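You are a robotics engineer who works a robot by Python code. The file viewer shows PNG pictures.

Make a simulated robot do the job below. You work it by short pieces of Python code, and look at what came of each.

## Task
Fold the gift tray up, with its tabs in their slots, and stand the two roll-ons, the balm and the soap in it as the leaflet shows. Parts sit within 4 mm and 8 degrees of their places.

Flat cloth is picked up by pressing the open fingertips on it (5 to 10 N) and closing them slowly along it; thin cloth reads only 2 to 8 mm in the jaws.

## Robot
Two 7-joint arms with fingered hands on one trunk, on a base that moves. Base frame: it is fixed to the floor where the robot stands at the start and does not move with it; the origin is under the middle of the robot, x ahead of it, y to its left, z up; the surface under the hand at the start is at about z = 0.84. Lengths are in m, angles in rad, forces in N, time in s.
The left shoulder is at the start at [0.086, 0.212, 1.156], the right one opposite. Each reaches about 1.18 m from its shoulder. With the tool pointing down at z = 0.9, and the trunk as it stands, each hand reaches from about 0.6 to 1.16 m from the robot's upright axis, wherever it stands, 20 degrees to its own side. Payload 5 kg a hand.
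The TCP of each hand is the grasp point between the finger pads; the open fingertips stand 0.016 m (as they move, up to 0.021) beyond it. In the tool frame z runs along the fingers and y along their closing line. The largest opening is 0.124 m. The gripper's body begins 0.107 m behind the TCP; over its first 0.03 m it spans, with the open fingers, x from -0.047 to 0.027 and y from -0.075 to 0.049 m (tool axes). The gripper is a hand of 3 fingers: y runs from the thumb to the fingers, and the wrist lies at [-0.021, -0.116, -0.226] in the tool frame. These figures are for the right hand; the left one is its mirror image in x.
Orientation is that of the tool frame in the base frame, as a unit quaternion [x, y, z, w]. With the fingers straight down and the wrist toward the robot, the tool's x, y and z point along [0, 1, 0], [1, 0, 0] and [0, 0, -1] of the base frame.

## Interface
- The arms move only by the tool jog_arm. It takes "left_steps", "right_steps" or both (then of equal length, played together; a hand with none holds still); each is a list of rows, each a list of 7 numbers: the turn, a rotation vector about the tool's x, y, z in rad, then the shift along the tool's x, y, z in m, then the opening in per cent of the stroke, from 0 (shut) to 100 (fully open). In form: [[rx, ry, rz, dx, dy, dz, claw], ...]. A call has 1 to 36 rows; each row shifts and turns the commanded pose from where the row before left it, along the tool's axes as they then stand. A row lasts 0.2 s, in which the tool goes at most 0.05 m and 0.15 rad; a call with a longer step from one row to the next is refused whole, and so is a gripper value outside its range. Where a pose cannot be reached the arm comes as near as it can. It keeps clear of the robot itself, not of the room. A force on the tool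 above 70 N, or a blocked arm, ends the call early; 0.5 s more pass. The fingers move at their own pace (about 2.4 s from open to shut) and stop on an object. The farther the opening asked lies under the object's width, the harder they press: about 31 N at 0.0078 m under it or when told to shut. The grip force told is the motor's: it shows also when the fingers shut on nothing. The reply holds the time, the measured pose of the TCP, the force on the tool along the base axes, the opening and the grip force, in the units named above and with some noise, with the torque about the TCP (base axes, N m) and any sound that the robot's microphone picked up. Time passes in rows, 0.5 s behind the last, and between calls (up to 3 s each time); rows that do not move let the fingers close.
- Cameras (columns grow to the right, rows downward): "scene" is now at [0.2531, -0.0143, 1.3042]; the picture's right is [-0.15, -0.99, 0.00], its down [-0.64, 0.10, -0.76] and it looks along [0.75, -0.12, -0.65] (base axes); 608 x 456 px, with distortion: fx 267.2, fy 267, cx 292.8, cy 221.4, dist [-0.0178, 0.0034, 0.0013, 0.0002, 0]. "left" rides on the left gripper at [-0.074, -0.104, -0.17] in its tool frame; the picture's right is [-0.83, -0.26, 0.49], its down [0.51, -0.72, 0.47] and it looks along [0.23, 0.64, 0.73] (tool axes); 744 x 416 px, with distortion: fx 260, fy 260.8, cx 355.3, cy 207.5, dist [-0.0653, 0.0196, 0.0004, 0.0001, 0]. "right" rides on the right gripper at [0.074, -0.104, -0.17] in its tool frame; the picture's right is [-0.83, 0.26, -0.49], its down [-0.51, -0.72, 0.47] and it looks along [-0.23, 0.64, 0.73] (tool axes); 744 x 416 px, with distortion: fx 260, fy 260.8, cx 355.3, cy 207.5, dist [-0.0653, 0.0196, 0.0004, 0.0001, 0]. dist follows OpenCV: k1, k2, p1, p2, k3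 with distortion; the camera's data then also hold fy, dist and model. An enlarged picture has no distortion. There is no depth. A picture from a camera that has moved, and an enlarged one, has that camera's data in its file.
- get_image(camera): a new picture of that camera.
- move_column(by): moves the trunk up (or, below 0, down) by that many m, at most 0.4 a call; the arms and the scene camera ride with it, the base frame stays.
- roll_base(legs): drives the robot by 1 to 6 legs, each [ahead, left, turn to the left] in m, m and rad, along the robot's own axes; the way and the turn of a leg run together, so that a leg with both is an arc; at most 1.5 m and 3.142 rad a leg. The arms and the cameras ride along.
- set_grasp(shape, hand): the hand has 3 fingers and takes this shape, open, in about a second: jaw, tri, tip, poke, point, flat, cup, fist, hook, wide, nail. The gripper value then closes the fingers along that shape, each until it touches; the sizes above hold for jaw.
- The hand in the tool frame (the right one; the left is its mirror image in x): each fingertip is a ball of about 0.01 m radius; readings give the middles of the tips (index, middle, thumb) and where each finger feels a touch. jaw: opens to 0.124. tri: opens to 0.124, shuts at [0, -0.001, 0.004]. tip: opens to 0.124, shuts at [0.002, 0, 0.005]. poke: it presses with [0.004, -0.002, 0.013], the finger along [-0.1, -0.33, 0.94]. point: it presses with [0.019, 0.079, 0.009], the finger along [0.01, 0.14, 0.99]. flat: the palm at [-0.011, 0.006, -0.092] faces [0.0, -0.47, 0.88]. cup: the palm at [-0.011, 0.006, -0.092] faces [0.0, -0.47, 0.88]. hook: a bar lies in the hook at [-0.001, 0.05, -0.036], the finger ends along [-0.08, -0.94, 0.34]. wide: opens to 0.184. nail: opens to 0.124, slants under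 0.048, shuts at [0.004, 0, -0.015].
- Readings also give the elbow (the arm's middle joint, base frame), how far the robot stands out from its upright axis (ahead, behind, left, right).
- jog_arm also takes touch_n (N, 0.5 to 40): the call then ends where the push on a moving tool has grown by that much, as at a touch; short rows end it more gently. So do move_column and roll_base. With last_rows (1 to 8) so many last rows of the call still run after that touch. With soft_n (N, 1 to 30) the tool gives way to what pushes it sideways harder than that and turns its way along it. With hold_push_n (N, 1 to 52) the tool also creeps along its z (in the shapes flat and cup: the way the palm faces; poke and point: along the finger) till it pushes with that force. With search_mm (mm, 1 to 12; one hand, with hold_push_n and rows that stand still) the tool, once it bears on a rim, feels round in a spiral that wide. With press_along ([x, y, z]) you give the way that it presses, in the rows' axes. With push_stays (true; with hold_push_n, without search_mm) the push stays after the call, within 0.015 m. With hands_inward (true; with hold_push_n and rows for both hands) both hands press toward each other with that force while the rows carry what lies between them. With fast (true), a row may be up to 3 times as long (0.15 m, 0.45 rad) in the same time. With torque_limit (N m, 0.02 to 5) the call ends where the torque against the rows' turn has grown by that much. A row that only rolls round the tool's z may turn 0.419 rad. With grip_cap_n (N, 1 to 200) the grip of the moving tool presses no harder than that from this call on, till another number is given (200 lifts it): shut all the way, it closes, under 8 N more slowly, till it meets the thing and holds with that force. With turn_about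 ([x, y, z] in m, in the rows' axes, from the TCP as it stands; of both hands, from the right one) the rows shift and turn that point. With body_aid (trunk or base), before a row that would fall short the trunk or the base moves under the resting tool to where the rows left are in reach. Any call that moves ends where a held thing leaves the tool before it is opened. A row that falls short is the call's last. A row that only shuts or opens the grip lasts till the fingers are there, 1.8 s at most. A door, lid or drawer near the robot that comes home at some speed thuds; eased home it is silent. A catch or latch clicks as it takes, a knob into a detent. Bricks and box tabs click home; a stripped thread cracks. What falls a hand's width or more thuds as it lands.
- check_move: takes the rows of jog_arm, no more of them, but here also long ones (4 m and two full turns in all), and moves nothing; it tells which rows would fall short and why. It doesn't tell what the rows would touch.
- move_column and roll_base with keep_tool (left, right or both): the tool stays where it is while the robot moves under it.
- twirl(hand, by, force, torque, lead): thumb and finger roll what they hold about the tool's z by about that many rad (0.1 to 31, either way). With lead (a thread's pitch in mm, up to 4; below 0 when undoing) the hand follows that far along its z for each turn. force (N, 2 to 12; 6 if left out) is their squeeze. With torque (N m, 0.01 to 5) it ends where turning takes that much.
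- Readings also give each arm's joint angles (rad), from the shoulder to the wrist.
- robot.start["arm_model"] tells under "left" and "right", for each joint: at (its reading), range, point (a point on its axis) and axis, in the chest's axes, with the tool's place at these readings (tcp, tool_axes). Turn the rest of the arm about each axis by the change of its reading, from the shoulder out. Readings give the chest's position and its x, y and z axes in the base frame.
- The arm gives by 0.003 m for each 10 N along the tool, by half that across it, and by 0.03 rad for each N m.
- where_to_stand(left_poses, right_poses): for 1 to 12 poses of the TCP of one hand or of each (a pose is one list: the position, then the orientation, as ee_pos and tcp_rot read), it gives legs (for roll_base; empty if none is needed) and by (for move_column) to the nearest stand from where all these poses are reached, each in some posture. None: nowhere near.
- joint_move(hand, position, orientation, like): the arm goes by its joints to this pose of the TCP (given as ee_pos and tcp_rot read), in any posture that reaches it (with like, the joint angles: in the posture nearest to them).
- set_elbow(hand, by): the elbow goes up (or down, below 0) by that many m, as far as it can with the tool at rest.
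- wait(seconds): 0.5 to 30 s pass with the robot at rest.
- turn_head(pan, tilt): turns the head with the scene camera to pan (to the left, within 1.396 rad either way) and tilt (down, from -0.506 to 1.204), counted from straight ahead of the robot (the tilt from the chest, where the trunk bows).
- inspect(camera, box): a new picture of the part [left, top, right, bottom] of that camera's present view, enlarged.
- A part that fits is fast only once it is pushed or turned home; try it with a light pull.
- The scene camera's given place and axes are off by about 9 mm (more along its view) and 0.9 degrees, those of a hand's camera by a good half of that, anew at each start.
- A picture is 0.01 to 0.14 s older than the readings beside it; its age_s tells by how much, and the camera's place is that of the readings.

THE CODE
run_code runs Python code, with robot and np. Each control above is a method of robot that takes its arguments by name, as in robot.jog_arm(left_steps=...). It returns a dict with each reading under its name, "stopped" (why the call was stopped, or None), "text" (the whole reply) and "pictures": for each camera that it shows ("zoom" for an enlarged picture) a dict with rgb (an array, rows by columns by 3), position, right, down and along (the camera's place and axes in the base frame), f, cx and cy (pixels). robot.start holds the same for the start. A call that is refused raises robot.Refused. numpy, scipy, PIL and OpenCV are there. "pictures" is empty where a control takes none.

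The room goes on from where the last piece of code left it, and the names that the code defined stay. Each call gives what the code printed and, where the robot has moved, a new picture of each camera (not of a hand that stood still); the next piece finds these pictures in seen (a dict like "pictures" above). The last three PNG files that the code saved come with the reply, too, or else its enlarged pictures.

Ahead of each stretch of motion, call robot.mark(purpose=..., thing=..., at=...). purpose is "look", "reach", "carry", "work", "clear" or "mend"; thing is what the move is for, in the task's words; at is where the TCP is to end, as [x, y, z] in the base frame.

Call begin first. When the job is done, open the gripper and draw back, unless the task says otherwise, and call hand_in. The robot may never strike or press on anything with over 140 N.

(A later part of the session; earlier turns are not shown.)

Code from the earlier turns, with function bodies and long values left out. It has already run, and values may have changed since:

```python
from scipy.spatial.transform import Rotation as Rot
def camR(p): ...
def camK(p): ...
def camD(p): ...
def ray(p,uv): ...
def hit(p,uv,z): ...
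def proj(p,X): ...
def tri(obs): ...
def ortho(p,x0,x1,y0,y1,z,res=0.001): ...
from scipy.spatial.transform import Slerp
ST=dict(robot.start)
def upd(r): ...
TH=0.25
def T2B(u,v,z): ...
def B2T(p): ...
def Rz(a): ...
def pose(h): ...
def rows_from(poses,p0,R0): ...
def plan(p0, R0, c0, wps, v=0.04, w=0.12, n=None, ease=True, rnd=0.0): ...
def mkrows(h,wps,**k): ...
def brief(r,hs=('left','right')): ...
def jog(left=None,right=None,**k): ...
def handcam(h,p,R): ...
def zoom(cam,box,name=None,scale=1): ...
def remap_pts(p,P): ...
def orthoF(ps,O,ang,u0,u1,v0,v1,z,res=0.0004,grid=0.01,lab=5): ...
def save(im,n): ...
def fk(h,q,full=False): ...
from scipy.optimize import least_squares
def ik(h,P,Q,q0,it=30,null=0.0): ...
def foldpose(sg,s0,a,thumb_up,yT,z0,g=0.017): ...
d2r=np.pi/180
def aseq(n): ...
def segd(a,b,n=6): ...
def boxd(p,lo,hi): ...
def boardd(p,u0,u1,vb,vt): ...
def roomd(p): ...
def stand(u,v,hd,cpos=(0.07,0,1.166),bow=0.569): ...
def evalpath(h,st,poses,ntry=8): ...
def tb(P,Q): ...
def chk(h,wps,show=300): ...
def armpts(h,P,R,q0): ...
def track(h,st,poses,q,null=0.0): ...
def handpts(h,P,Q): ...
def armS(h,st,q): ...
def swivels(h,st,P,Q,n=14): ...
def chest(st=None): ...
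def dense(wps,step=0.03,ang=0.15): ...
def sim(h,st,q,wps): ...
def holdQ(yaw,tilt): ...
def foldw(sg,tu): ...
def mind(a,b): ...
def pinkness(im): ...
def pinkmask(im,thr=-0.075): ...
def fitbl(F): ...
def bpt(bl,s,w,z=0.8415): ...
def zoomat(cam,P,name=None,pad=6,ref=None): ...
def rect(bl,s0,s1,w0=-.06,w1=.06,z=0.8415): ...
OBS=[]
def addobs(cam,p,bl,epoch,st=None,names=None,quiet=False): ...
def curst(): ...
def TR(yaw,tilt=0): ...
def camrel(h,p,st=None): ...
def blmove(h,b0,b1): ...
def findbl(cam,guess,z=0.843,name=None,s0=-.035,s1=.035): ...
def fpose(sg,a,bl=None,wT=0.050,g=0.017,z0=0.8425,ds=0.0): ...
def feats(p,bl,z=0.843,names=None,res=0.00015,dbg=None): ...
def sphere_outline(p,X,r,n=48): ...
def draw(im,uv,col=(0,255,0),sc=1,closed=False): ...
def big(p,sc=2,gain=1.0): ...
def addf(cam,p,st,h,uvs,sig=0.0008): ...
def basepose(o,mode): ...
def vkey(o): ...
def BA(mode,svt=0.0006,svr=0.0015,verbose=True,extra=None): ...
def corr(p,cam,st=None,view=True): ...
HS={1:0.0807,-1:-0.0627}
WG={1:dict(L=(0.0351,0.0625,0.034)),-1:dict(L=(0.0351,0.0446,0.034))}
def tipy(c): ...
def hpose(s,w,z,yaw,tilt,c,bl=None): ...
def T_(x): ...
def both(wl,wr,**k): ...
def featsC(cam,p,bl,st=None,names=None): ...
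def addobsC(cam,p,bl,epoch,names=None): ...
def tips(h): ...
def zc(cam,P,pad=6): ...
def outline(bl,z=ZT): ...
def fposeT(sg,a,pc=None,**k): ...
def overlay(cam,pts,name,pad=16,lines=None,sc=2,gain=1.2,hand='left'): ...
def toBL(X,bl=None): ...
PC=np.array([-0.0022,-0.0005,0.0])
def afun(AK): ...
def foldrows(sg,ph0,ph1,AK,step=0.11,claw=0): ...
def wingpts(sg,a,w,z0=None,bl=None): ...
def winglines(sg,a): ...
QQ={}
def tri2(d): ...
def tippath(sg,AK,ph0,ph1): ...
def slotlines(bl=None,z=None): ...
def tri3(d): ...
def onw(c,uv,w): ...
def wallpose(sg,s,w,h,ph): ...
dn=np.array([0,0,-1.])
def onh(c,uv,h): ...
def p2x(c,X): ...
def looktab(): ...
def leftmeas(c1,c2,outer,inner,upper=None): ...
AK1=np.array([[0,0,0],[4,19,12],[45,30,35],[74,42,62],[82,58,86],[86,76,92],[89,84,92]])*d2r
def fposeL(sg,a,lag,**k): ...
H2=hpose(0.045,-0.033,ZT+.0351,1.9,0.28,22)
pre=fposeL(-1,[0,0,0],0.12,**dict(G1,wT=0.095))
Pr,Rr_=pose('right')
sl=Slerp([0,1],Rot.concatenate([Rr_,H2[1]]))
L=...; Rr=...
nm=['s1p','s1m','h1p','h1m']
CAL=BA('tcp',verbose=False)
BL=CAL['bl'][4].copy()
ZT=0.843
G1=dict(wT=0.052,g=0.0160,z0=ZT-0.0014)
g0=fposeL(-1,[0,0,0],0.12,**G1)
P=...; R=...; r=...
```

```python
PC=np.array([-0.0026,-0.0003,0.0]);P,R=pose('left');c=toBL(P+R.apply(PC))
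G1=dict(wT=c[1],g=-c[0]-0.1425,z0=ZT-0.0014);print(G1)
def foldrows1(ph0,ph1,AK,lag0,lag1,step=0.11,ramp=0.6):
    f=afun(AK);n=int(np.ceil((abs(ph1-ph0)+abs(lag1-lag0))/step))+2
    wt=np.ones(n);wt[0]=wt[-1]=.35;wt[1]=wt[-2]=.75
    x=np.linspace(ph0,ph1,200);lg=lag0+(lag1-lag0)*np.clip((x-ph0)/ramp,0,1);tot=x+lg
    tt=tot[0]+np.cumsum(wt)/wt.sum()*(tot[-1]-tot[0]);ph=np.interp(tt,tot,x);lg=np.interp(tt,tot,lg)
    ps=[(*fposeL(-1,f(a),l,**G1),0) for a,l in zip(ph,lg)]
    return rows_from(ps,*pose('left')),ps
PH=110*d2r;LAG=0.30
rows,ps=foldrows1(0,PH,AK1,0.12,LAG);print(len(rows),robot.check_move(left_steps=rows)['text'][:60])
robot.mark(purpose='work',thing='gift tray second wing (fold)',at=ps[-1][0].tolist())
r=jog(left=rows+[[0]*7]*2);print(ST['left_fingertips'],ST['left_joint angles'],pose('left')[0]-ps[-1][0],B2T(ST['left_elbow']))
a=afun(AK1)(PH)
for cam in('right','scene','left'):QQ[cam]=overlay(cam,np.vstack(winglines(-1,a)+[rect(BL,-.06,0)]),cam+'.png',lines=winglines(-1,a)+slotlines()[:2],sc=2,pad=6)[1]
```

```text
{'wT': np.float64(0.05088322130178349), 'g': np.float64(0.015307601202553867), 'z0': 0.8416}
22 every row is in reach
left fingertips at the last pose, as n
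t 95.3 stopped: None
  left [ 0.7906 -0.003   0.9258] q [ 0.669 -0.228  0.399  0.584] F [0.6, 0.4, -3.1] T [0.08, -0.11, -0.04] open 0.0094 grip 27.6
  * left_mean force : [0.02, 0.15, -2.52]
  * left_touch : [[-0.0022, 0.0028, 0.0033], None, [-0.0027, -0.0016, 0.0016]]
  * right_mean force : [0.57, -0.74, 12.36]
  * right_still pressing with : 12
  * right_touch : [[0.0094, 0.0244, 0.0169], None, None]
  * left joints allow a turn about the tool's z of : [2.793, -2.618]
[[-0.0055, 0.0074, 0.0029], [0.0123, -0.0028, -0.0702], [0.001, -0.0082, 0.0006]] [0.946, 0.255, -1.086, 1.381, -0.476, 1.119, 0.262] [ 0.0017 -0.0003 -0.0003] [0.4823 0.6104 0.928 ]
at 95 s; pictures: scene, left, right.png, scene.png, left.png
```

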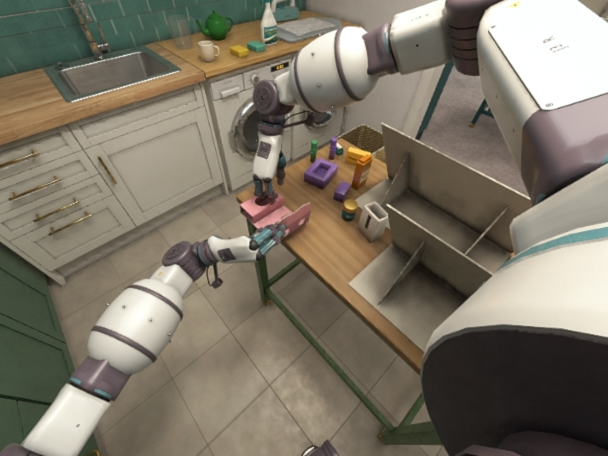

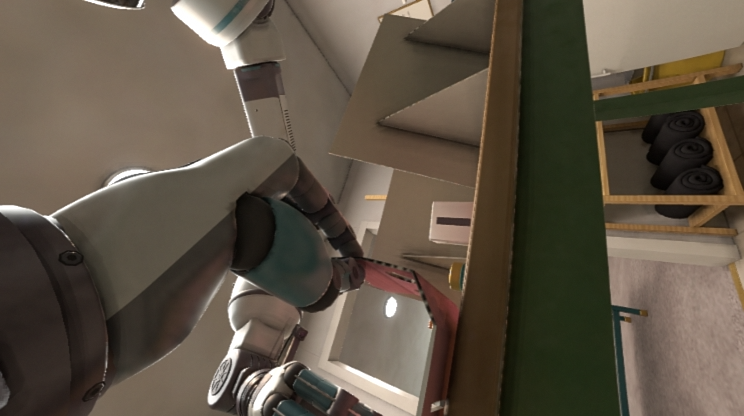

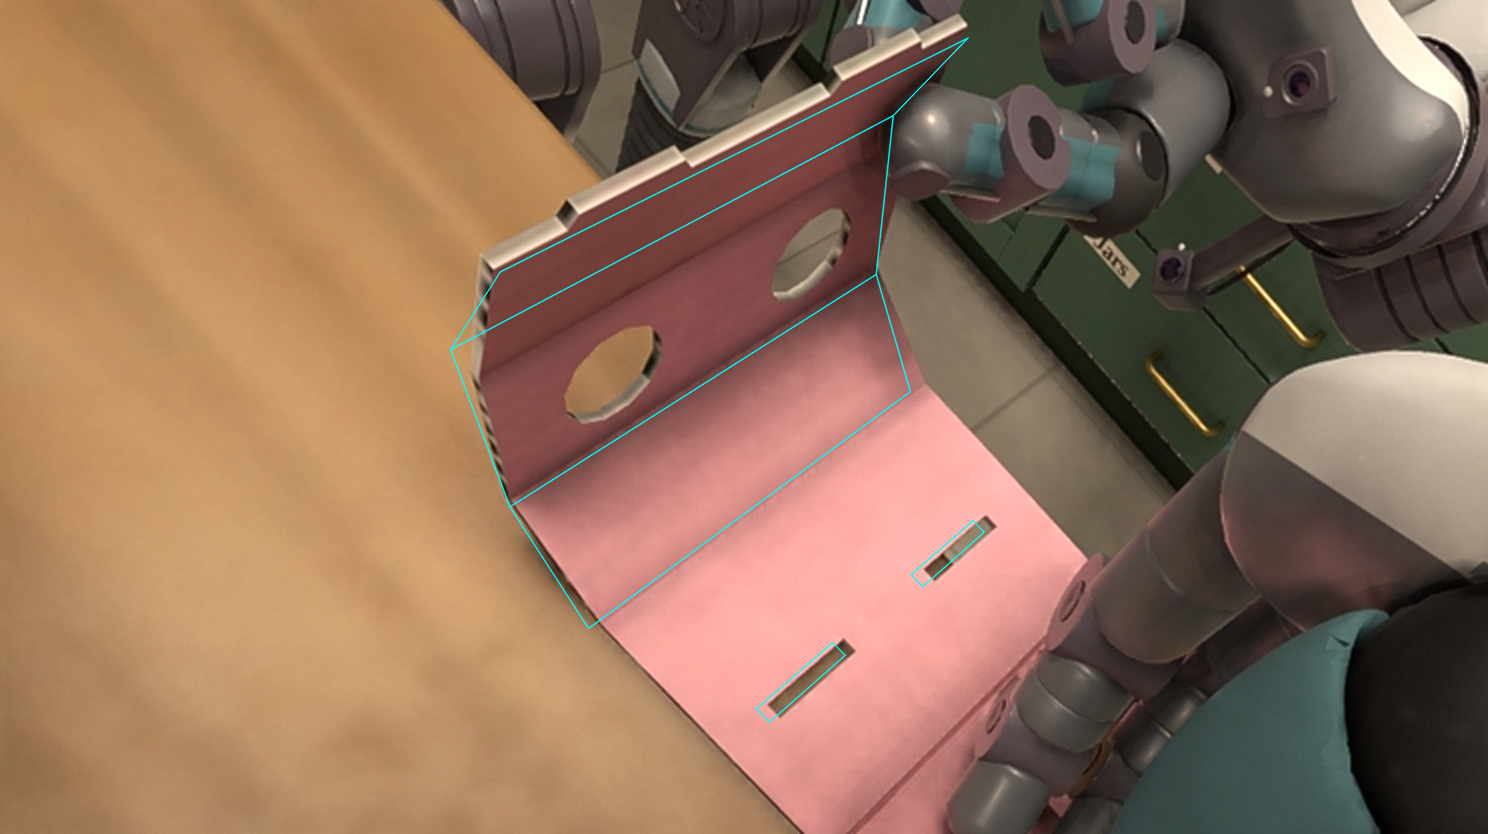

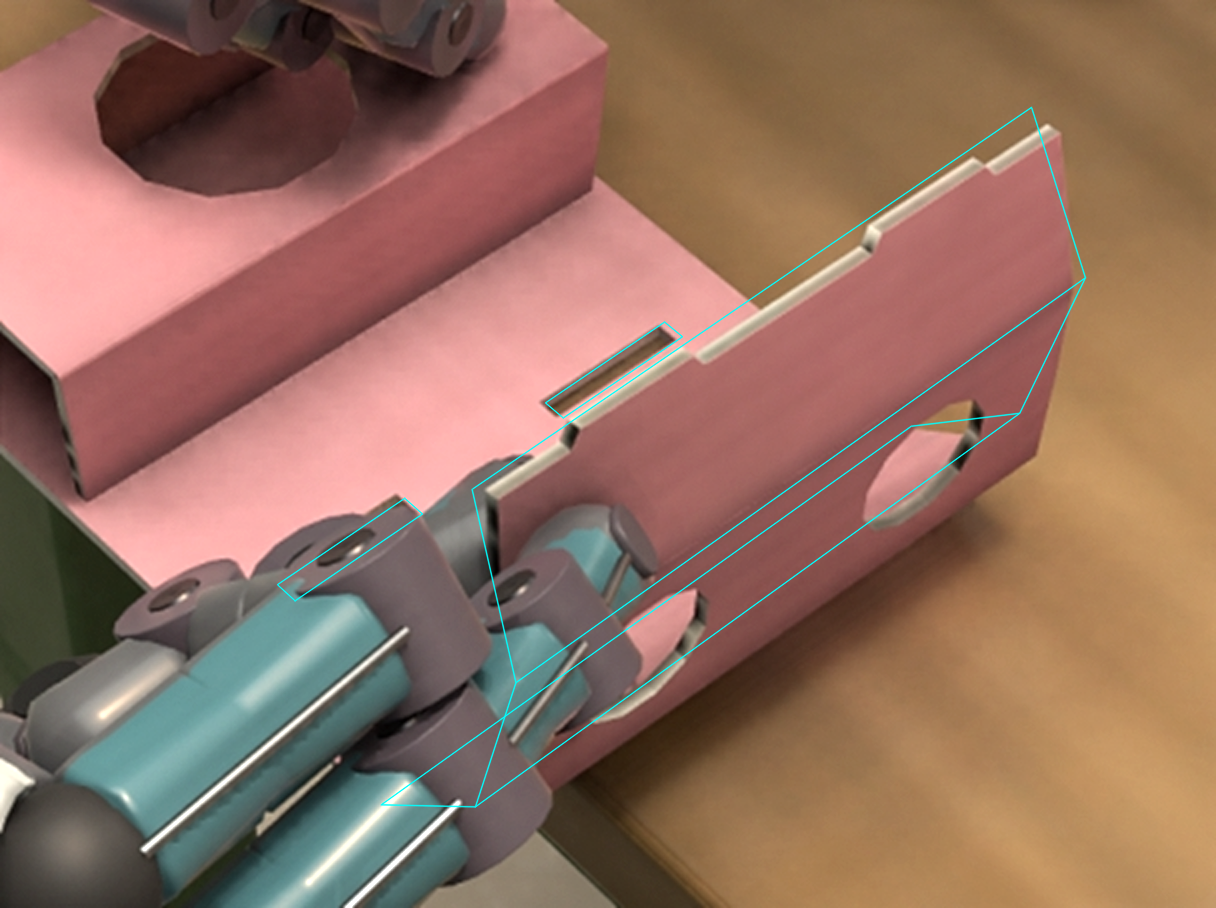

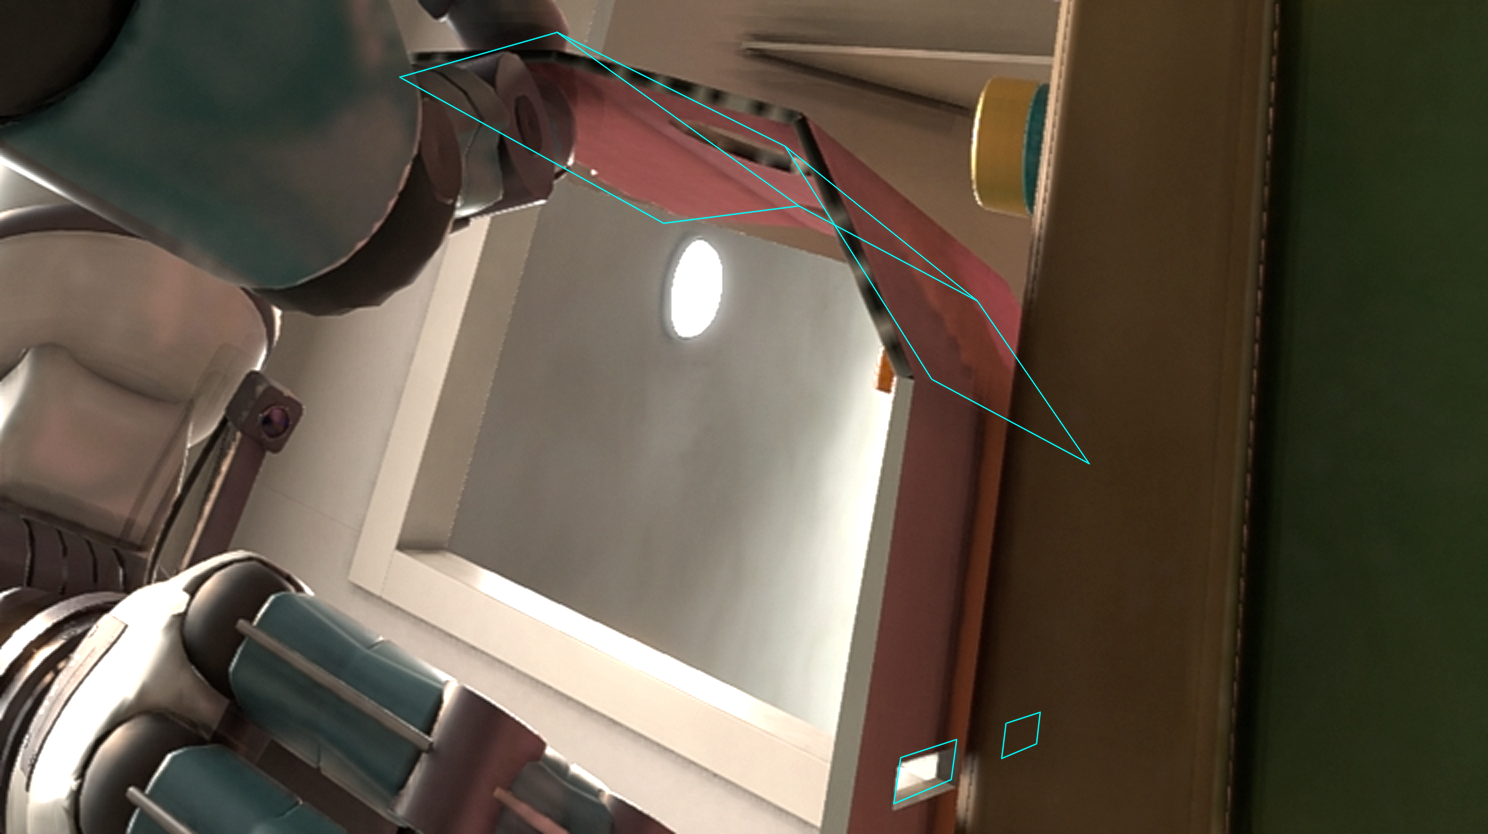

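```python
rows,ps=foldrows1(PH,256*d2r,AK1,LAG,0.50,ramp=0.5);print(len(rows),robot.check_move(left_steps=rows)['text'][:160])
s=sim('left',curst(),ST['left_joint angles'],[T_(x[:2]) for x in ps]+[T_(fposeL(-1,np.array([90,90,90])*d2r,.55,**G1))]);print('e %.3f cl %.3f mg %.2f sc %.2f'%(s['e'],s['cl'],s['mg'],s['sc']),s['q'][-1],s['A'][-1][2][3])
print(chk('left',[x[:2] for x in ps]+[fposeL(-1,np.array([90,90,90])*d2r,.6,**G1)])['text'][:160])
```

```text
27 every row is in reach
left fingertips at the last pose, as now bent (base frame): [[0.868, 0.017, 0.874], [0.834, 0.084, 0.861], [0.851, 0.014, 0.872]]
e 0.000 cl 0.217 mg 0.33 sc 0.19 [ 0.3637 -0.0684 -0.5189  1.7481  0.515  -0.6471  1.4442] [0.227  0.4999 0.836 ]
every row is in reach
left fingertips at the last pose, as now bent (base frame): [[0.868, 0.017, 0.858], [0.83, 0.083, 0.851], [0.852, 0.015, 0.862]]
at 95 s; pictures: scene
```

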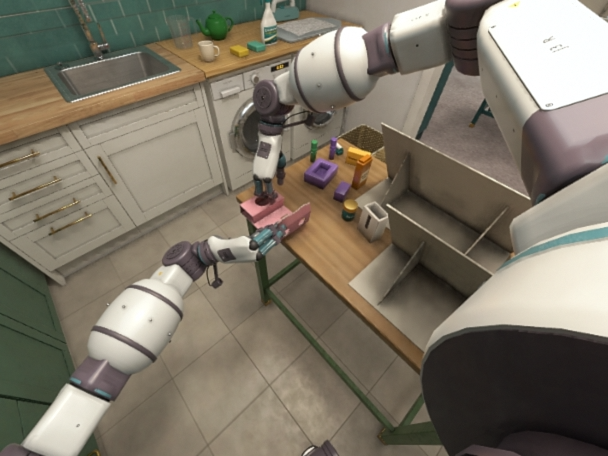

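```python
robot.mark(purpose='work',thing='gift tray second wing (fold)',at=ps[-1][0].tolist())
PH=256*d2r;LAG=0.5
r=jog(left=rows+[[0]*7]*2);print(ST['left_fingertips'],ST['left_joint angles'],pose('left')[0]-ps[-1][0],(pose('left')[1].inv()*ps[-1][1]).as_rotvec(),B2T(ST['left_elbow']))
a=afun(AK1)(PH);print(a/d2r,toBL(pose('left')[0]+pose('left')[1].apply(PC))-[0,0,ZT])
for cam in('right','scene','left'):QQ[cam]=overlay(cam,np.vstack(winglines(-1,a)+[rect(BL,-.06,0.02)]),cam+'.png',lines=winglines(-1,a)+slotlines()[:2],sc=2,pad=3)[1]
```

```text
t 101.3 stopped: None
  left [0.8586 0.0198 0.8716] q [ 0.352  0.614 -0.494  0.505] F [-1.9, 2.1, -1.3] T [0.0, -0.15, 0.01] open 0.0093 grip 27.8
  * left_mean force : [-1.51, 1.53, -1.34]
  * left_touch : [[-0.0014, 0.0014, 0.0014], None, [-0.0041, -0.0058, 0.0014]]
  * right_mean force : [1.55, 0.34, 10.99]
  * right_still pressing with : 12
  * right_touch : [[0.008, 0.0231, 0.0166], None, None]
  * left joints allow a turn about the tool's z of : [5.585, -2.618]
[[-0.0053, 0.0076, 0.0029], [0.0123, -0.0028, -0.0702], [-0.0002, -0.0092, 0.0005]] [0.382, 0.005, -0.595, 1.726, 0.543, -0.389, 1.262] [-0.0015  0.0027 -0.    ] [ 0.0049 -0.0006  0.0012] [0.2423 0.5323 0.8357]
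[86.4324 77.3957 92.    ] [-0.019   0.0539  0.0312]
at 101 s; pictures: scene, left, right.png, scene.png, left.png
```

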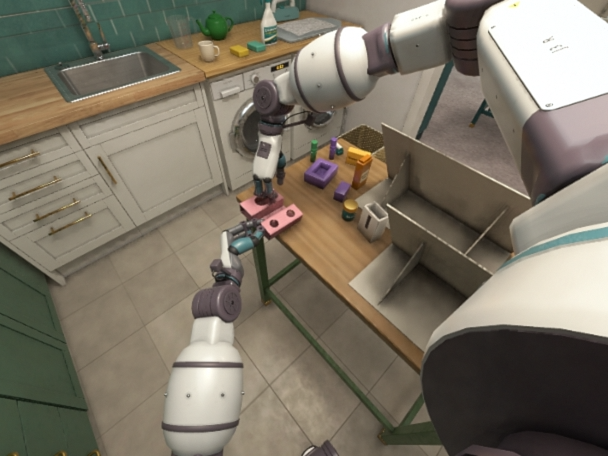

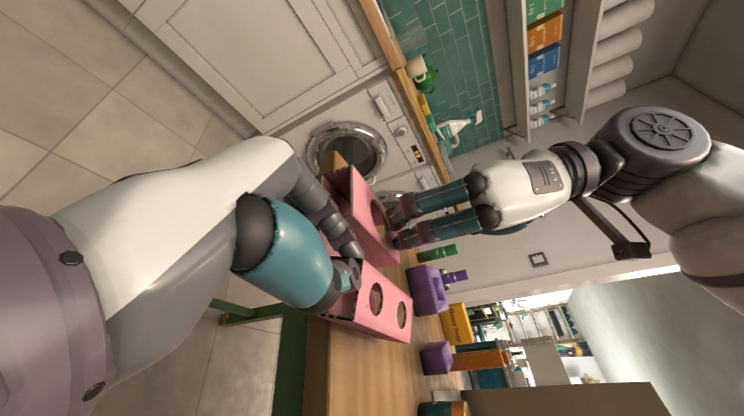

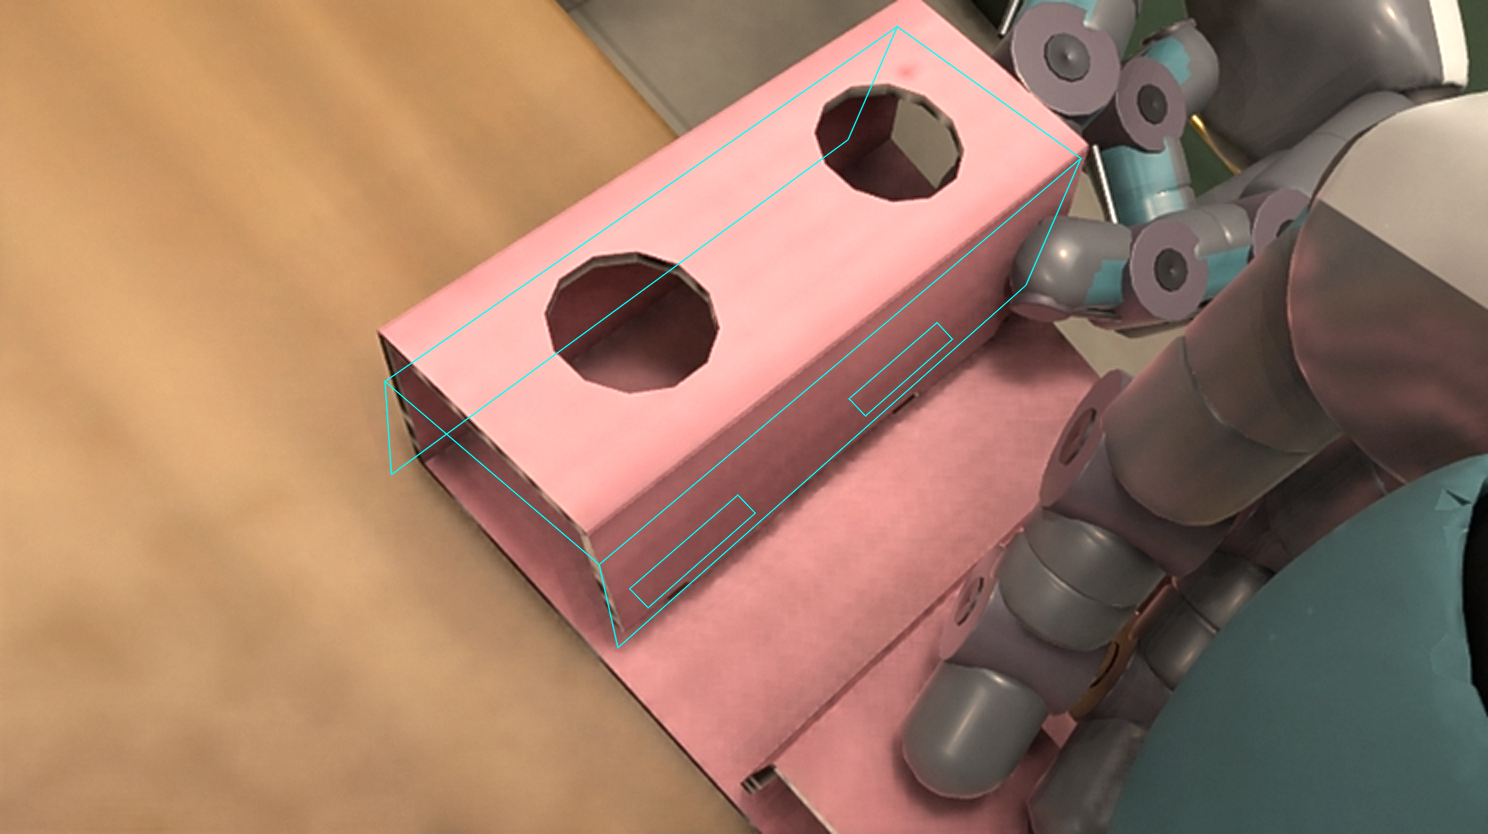

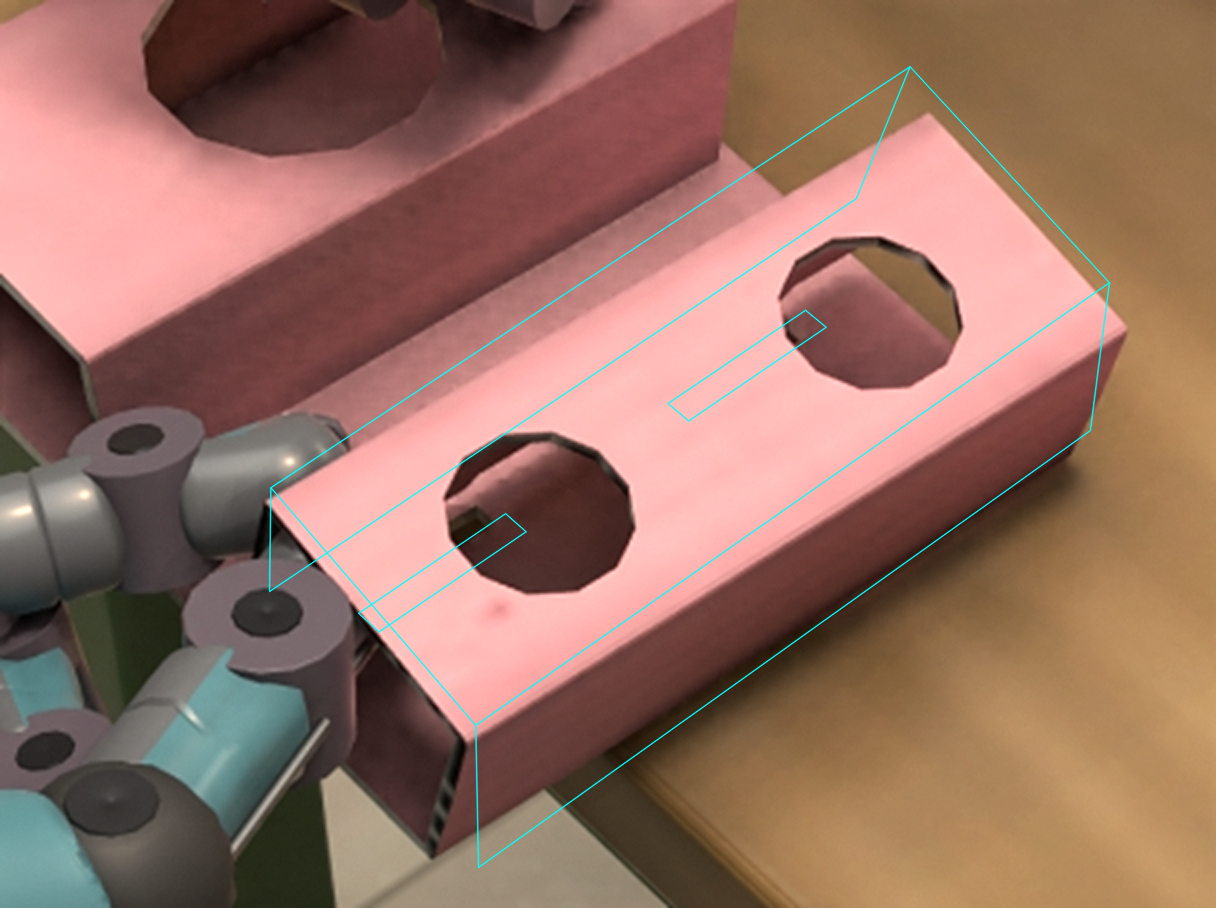

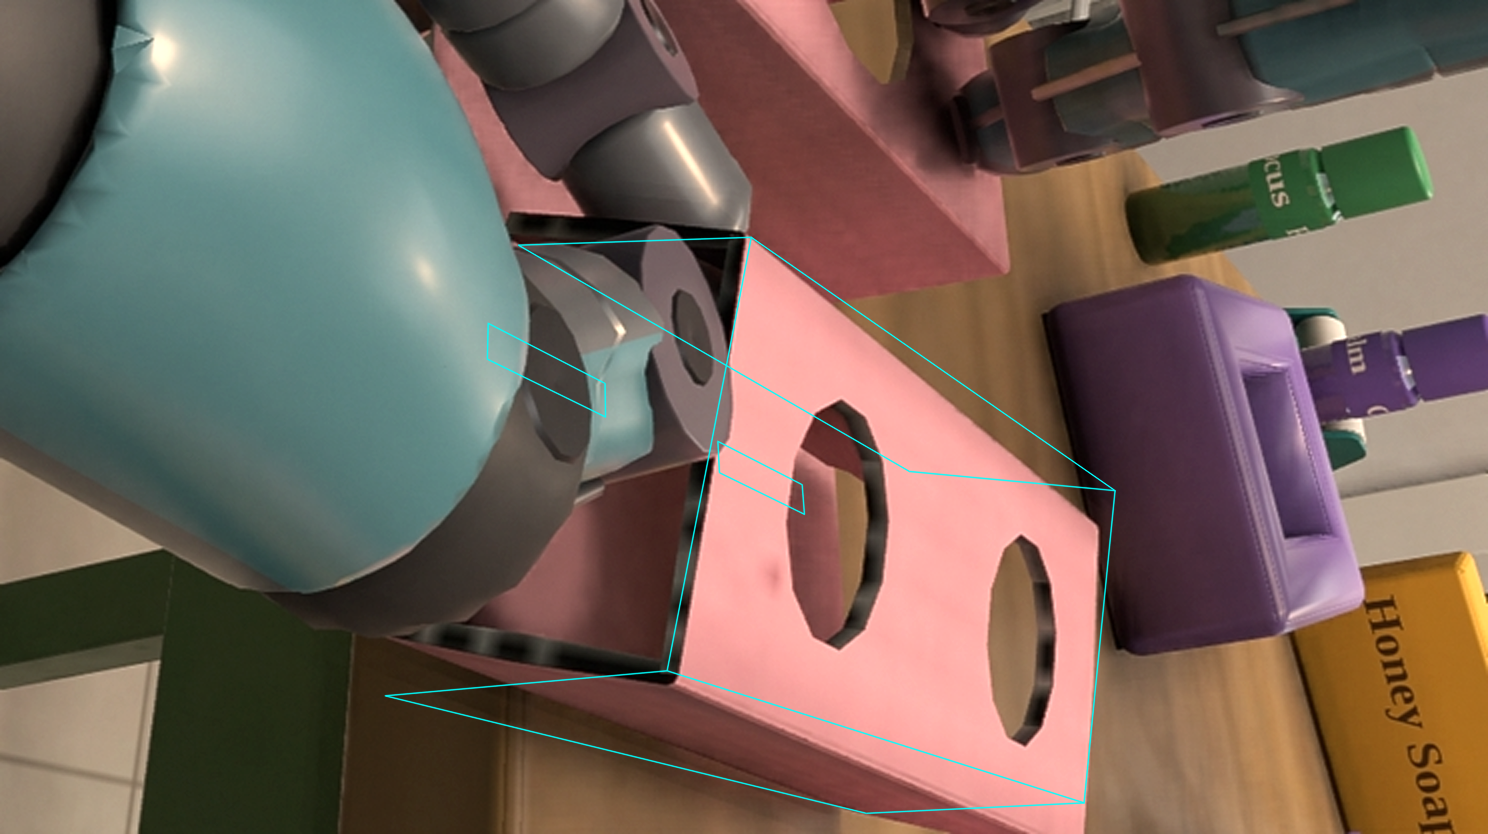

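```python
box=np.vstack([rect(BL,-.07,.09,-.065,.065,ZT),rect(BL,-.07,.09,-.065,.065,ZT+.045)])
for cam in('right','scene','left'):QQ[cam]=overlay(cam,box,cam+'.png',sc=2,pad=2,gain=1.3)[1]
```

```text
at 101 s; pictures: right.png, scene.png, left.png
```

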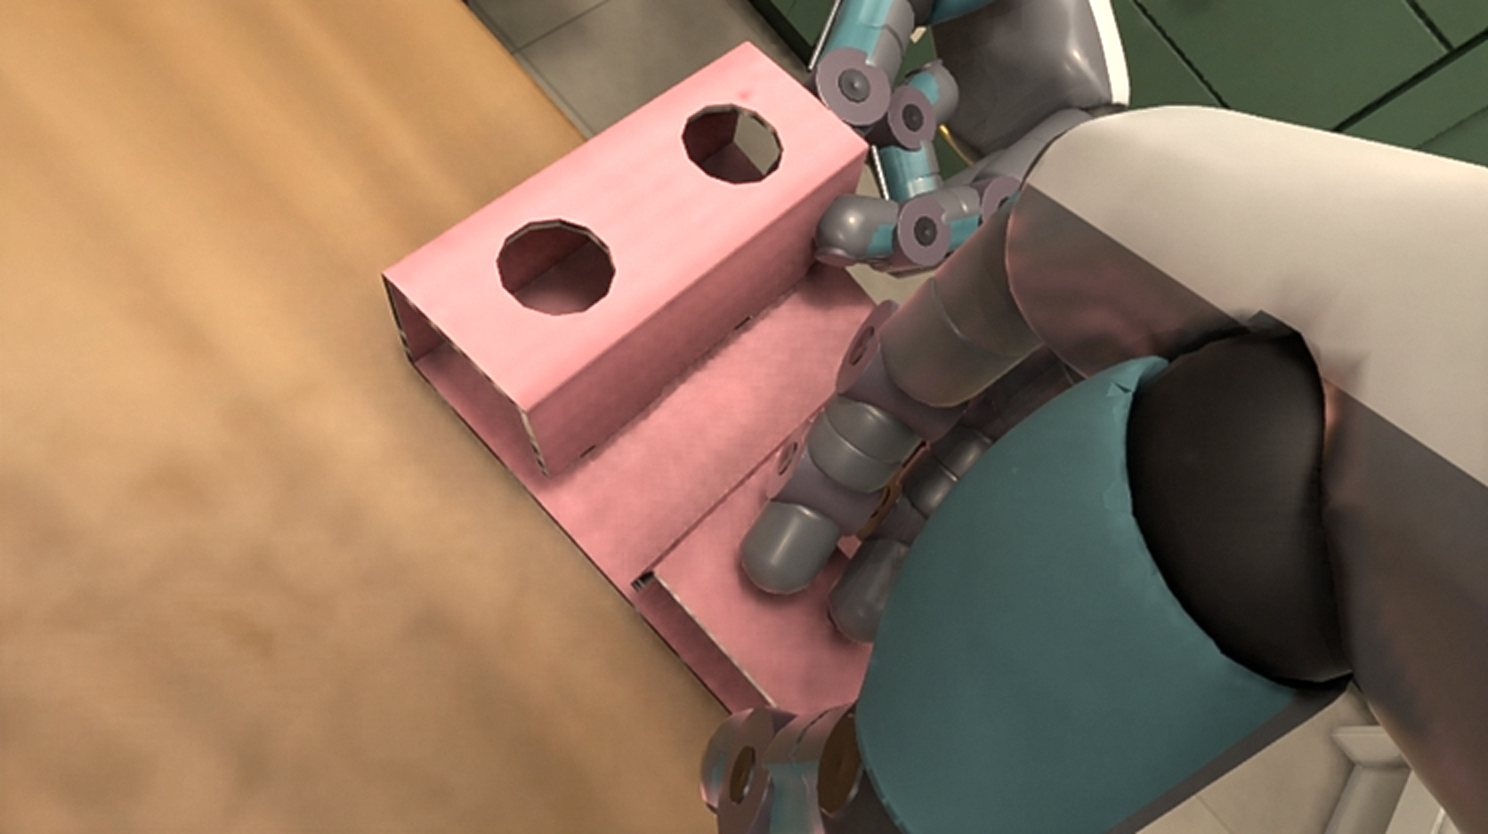

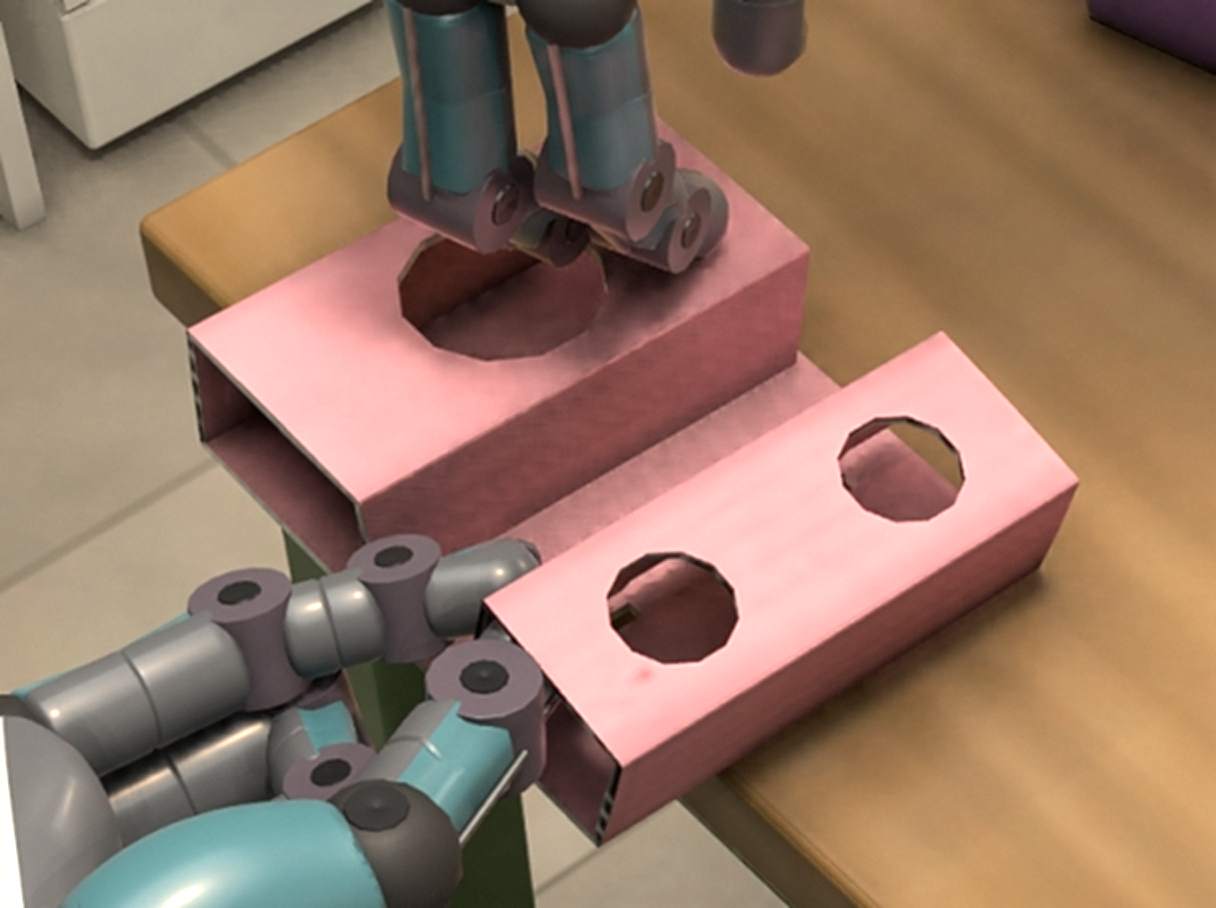

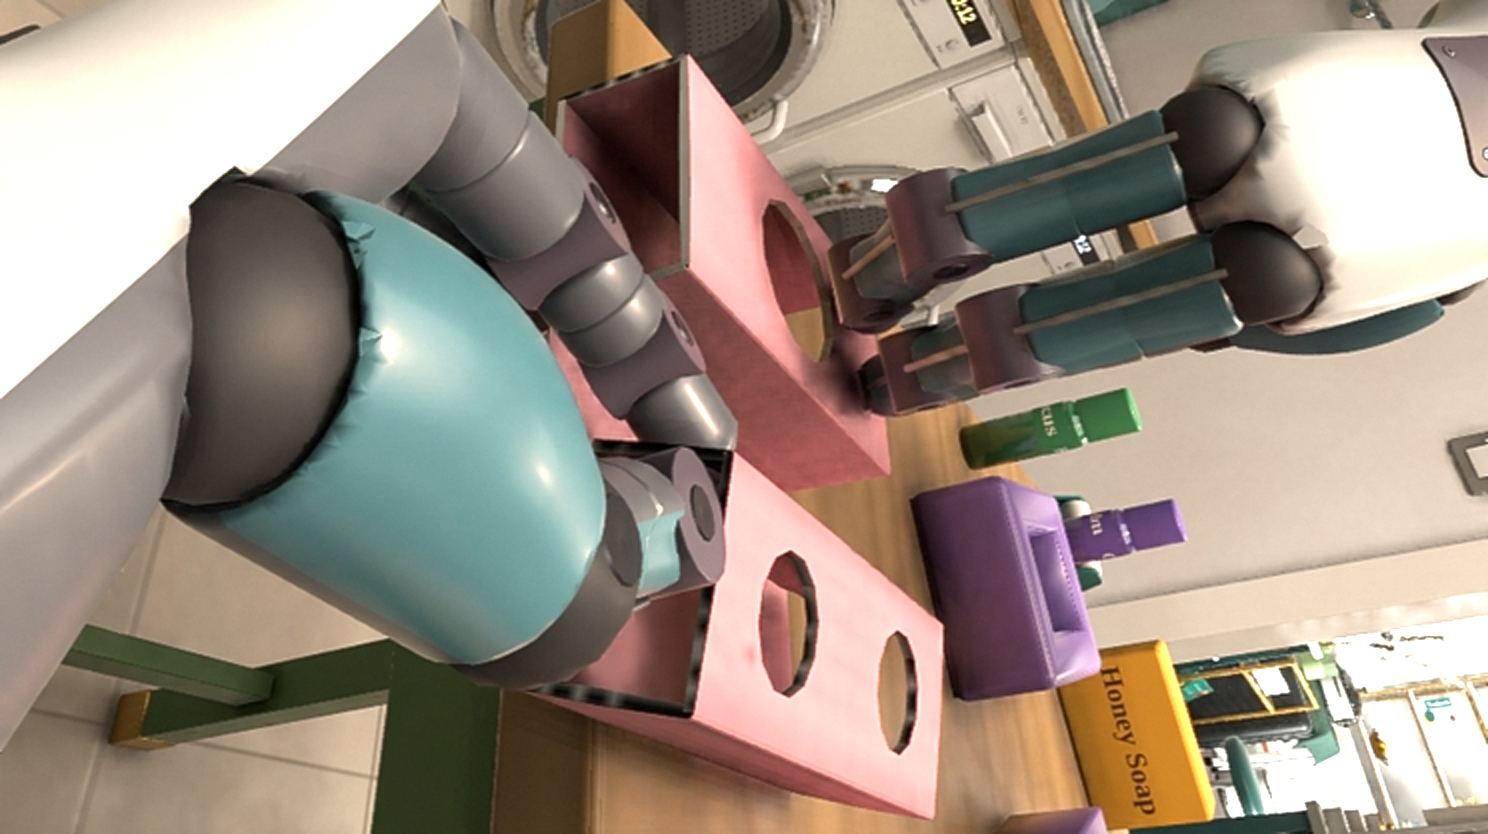

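```python
T2=0.0015
def wingP(sg,a,k,al,off,w):
    # point on panel k (0 wall,1 deck,2 inner), 'al' along it, 'off' toward its outer face; base frame with z=0 at the mid-plane
    L=WG[sg]['L'];c=np.cumsum(a);s=sum(L[i]*np.cos(c[i]) for i in range(k))+al*np.cos(c[k])+off*np.sin(c[k]);z=sum(L[i]*np.sin(c[i]) for i in range(k))+al*np.sin(c[k])-off*np.cos(c[k])
    return np.array([HS[sg]+sg*s,w,z])
def MP(name,x):
    a={-1:x[6:9],1:x[9:12]};k,sw=name[:-1],(1 if name[-1]=='p' else -1)
    if k=='B':p=wingP(-1,a[-1],1,-.0007,T2,.06*sw)
    if k=='A':p=wingP(-1,a[-1],1,.0446+.0007,T2,.06*sw)
    if k=='E':p=wingP(1,a[1],1,-.0007,T2,.06*sw)
    if k=='F':p=wingP(1,a[1],1,.0625+.0007,T2,.06*sw)
    if k=='C':p=np.array([HS[-1]-.0007,.06*sw,-.001])
    if k=='D':p=np.array([HS[1]+.0007,.06*sw,-.001])
    if k=='I1':p=wingP(-1,a[-1],2,.034,T2,.057*sw)
    if k=='I2':p=wingP(1,a[1],2,.034,T2,.057*sw)
    if k=='T1':p=wingP(-1,a[-1],2,.037,0,.03*sw)
    if k=='S1':p=np.array([-.0188,.03*sw,T2])
    if k=='H1':p=wingP(-1,a[-1],1,.0223,T2,.03*sw)
    if k=='H2':p=wingP(1,a[1],1,.03125,T2,0)
    return p
def baseR(x): return Rz(TH+x[2])*Rot.from_rotvec([x[4],x[5],0])
def MW(name,x): return T2B(x[0],x[1],x[3])+baseR(x).apply(MP(name,x))
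def fittray(D,x0,flat=False,show=True):
    cams=list(D)
    def res(y):
        x=y[:12];r=[]
        for i,c in enumerate(cams):
            q=QQ[c];o=q['position']+y[12+3*i:15+3*i]
            for n,uv in D[c].items():
                d=ray(q,(np.array(uv)+.5)/2-.5);X=MW(n,x)-o;r+=list((X-d*(X@d))/0.0006)
        r+=list(y[12:]/0.0008)+list((x[6:12]-np.pi/2)/0.5)
        r+=list((MP('I2p',x)[[0,2]]-[.0167,.0011])/0.0005)
        if flat:r+=[(x[3]-.8415)/.0003,x[4]/.001,x[5]/.001]
        return np.array(r)
    s=least_squares(res,np.r_[x0,np.zeros(3*len(cams))],x_scale=0.001);x=s.x[:12]
    if show:print('cost',round(2*s.cost,1),'pose',x[:6],'angles',np.round(x[6:]/d2r,1),'phi1',round(x[6:9].sum()/d2r,1),'cam',np.round(s.x[12:]*1000,1))
    return x
D={'right':{'Bp':(748,41),'Bm':(383,275),'Ap':(868,146),'Am':(526,408),'Cm':(411,362),'I1m':(549,476),'Fm':(652,571),'I2m':(633,587),'H1p':(732,143),'H1m':(556,267)},
 'scene':{'Bp':(621,767),'Bm':(1080,481),'Ap':(484,599),'Am':(940,331),'Cp':(598,845),'Cm':(1040,567),'Ep':(187,329),'Fp':(357,502),'Fm':(809,249),'Dp':(203,442),'I2m':(796,362),'H1p':(673,607),'H1m':(902,468)},
 'left':{'Bp':(695,717),'Bm':(934,819),'Ap':(733,451),'Am':(943,626),'I1p':(597,441),'Ep':(688,55),'Fp':(687,268),'Fm':(890,472),'Dp':(562,100)}}
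X=fittray(D,np.r_[BL,.8415,0,0,np.array([86,77,92,90,90,90])*d2r])
print('old',BL)
for n in('T1p','S1p','Cp','Cm','Dp','Dm'):print(n,MP(n,X),MW(n,X)[2])
P,R=pose('left');pc=P+R.apply(PC);print('pinch in base',baseR(X).inv().apply(pc-T2B(X[0],X[1],X[3])),'wall point',wingP(-1,X[6:9],2,.0153,0,.05),'tool z in base',baseR(X).inv().apply(R.apply([0,0,1])))
```

```text
cost 24.4 pose [ 0.7181 -0.0314 -0.0187  0.8432  0.0284  0.0028] angles [73.5 94.  84.6 93.4 87.  93.4] phi1 252.0 cam [ 0.  -0.8 -0.2  0.5  0.4  0.4 -0.5  0.4 -0.2]
old [ 0.7146 -0.0338  0.0212]
T1p [-0.0177  0.03    0.0082] 0.8522574332607957
S1p [-0.0188  0.03    0.0015] 0.8455890532269152
Cp [-0.0634  0.06   -0.001 ] 0.8440655500550841
Cm [-0.0634 -0.06   -0.001 ] 0.840661904130327
Dp [ 0.0814  0.06   -0.001 ] 0.8436611172791941
Dm [ 0.0814 -0.06   -0.001 ] 0.8402574713544372
pinch in base [-0.0247  0.0515  0.0295] wall point [-0.0244  0.05    0.0288] tool z in base [ 0.0445 -0.9987  0.0266]
at 101 s; pictures: none, as the robot has not moved
```

```python
P,R=pose('right')
robot.mark(purpose='work',thing='gift tray (hold down)',at=P.tolist())
r=jog(right=[[0,0,0,0,0,0,22]]*4,hold_push_n=19,push_stays=True,press_along=R.inv().apply([0,0,-1]).tolist())
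BL=X[:3].copy()
def wallposeL(s,w,h,ph,lag):
    p,Q=foldpose(-1,0,[ph*d2r+lag,0,0],True,0,0);R=Rz(TH+BL[2])*Rot.from_matrix(Q)
    return bpt(BL,s,w,ZT+h)-R.apply(PC),R
LAG=0.5+4*d2r
tg=wallposeL(-0.0195,0.0515,0.0262,266,LAG);P,R=pose('left');print(toBL(tg[0])-toBL(P),(R.inv()*tg[1]).as_rotvec())
rows=mkrows('left',[(*tg,0)],n=5);print(robot.check_move(left_steps=rows)['text'][:100])
robot.mark(purpose='work',thing='gift tray tabs into slots',at=tg[0].tolist())
r=jog(left=rows+[[0]*7]*2);print(toBL(pose('left')[0]+pose('left')[1].apply(PC))-[0,0,ZT],ST['left_fingertips'])
def modellines(x):
    L=[]
    for sg,a in((-1,x[6:9]),(1,x[9:12])):
        for w in(.06,-.06):
            L.append(np.array([T2B(x[0],x[1],x[3])+baseR(x).apply(wingP(sg,a,k,al,T2,w*(.95 if al==.034 else 1))) for k,al in((0,0),(0,.0351),(1,0),(1,WG[sg]['L'][1]),(2,0),(2,.034))]))
    return L
box=np.vstack([rect(BL,-.07,.09,-.065,.065,ZT),rect(BL,-.07,.09,-.065,.065,ZT+.045)])
for cam in('right','scene','left'):QQ[cam]=overlay(cam,box,cam+'.png',sc=2,pad=2,gain=1.3)[1]
```

```text
t 102.6 stopped: None
  right [ 0.9517 -0.0664  0.8996] q [-0.282  0.95  -0.131  0.027] F [0.7, 0.8, 19.5] T [0.23, 0.3, -0.01] open 0.0273 grip 0.0
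  * left_mean force : [-0.95, 1.57, -1.57]
  * left_touch : [[-0.0009, 0.0016, 0.0022], None, [-0.0042, -0.005, 0.0]]
  * right_mean force : [0.48, 0.57, 17.04]
  * right_still pressing with : 19
  * right_touch : [[0.0082, 0.022, 0.0161], None, None]
  * right joints allow a turn about the tool's z of : [0.873, -1.92]
[ 0.005   0.0009 -0.0048] [ 0.0454  0.0149 -0.2491]
every row is in reach
left fingertips at the last pose, as now bent (base frame): [[0.873, 0.019, 0.
t 104.5 stopped: None
  left [0.8613 0.0205 0.8659] q [ 0.289  0.644 -0.564  0.429] F [-1.2, 1.4, -3.4] T [0.0, -0.28, 0.03] open 0.0093 grip 28.3
  * left_mean force : [-1.98, 1.51, -3.47]
  * left_touch : [[0.0001, 0.0023, 0.0015], None, [-0.0056, -0.0072, -0.0012]]
  * right_mean force : [2.2, -1.42, 19.61]
  * right_still pressing with : 19
  * right_touch : [[0.0072, 0.0225, 0.0156], [-0.0154, 0.0245, 0.0143], None]
  * left joints allow a turn about the tool's z of : [5.934, -2.443]
[-0.0212  0.0507  0.0253] [[-0.0053, 0.0076, 0.0029], [0.0123, -0.0028, -0.0702], [-0.0002, -0.0092, 0.0005]]
at 105 s; pictures: scene, left, right.png, scene.png, left.png
```

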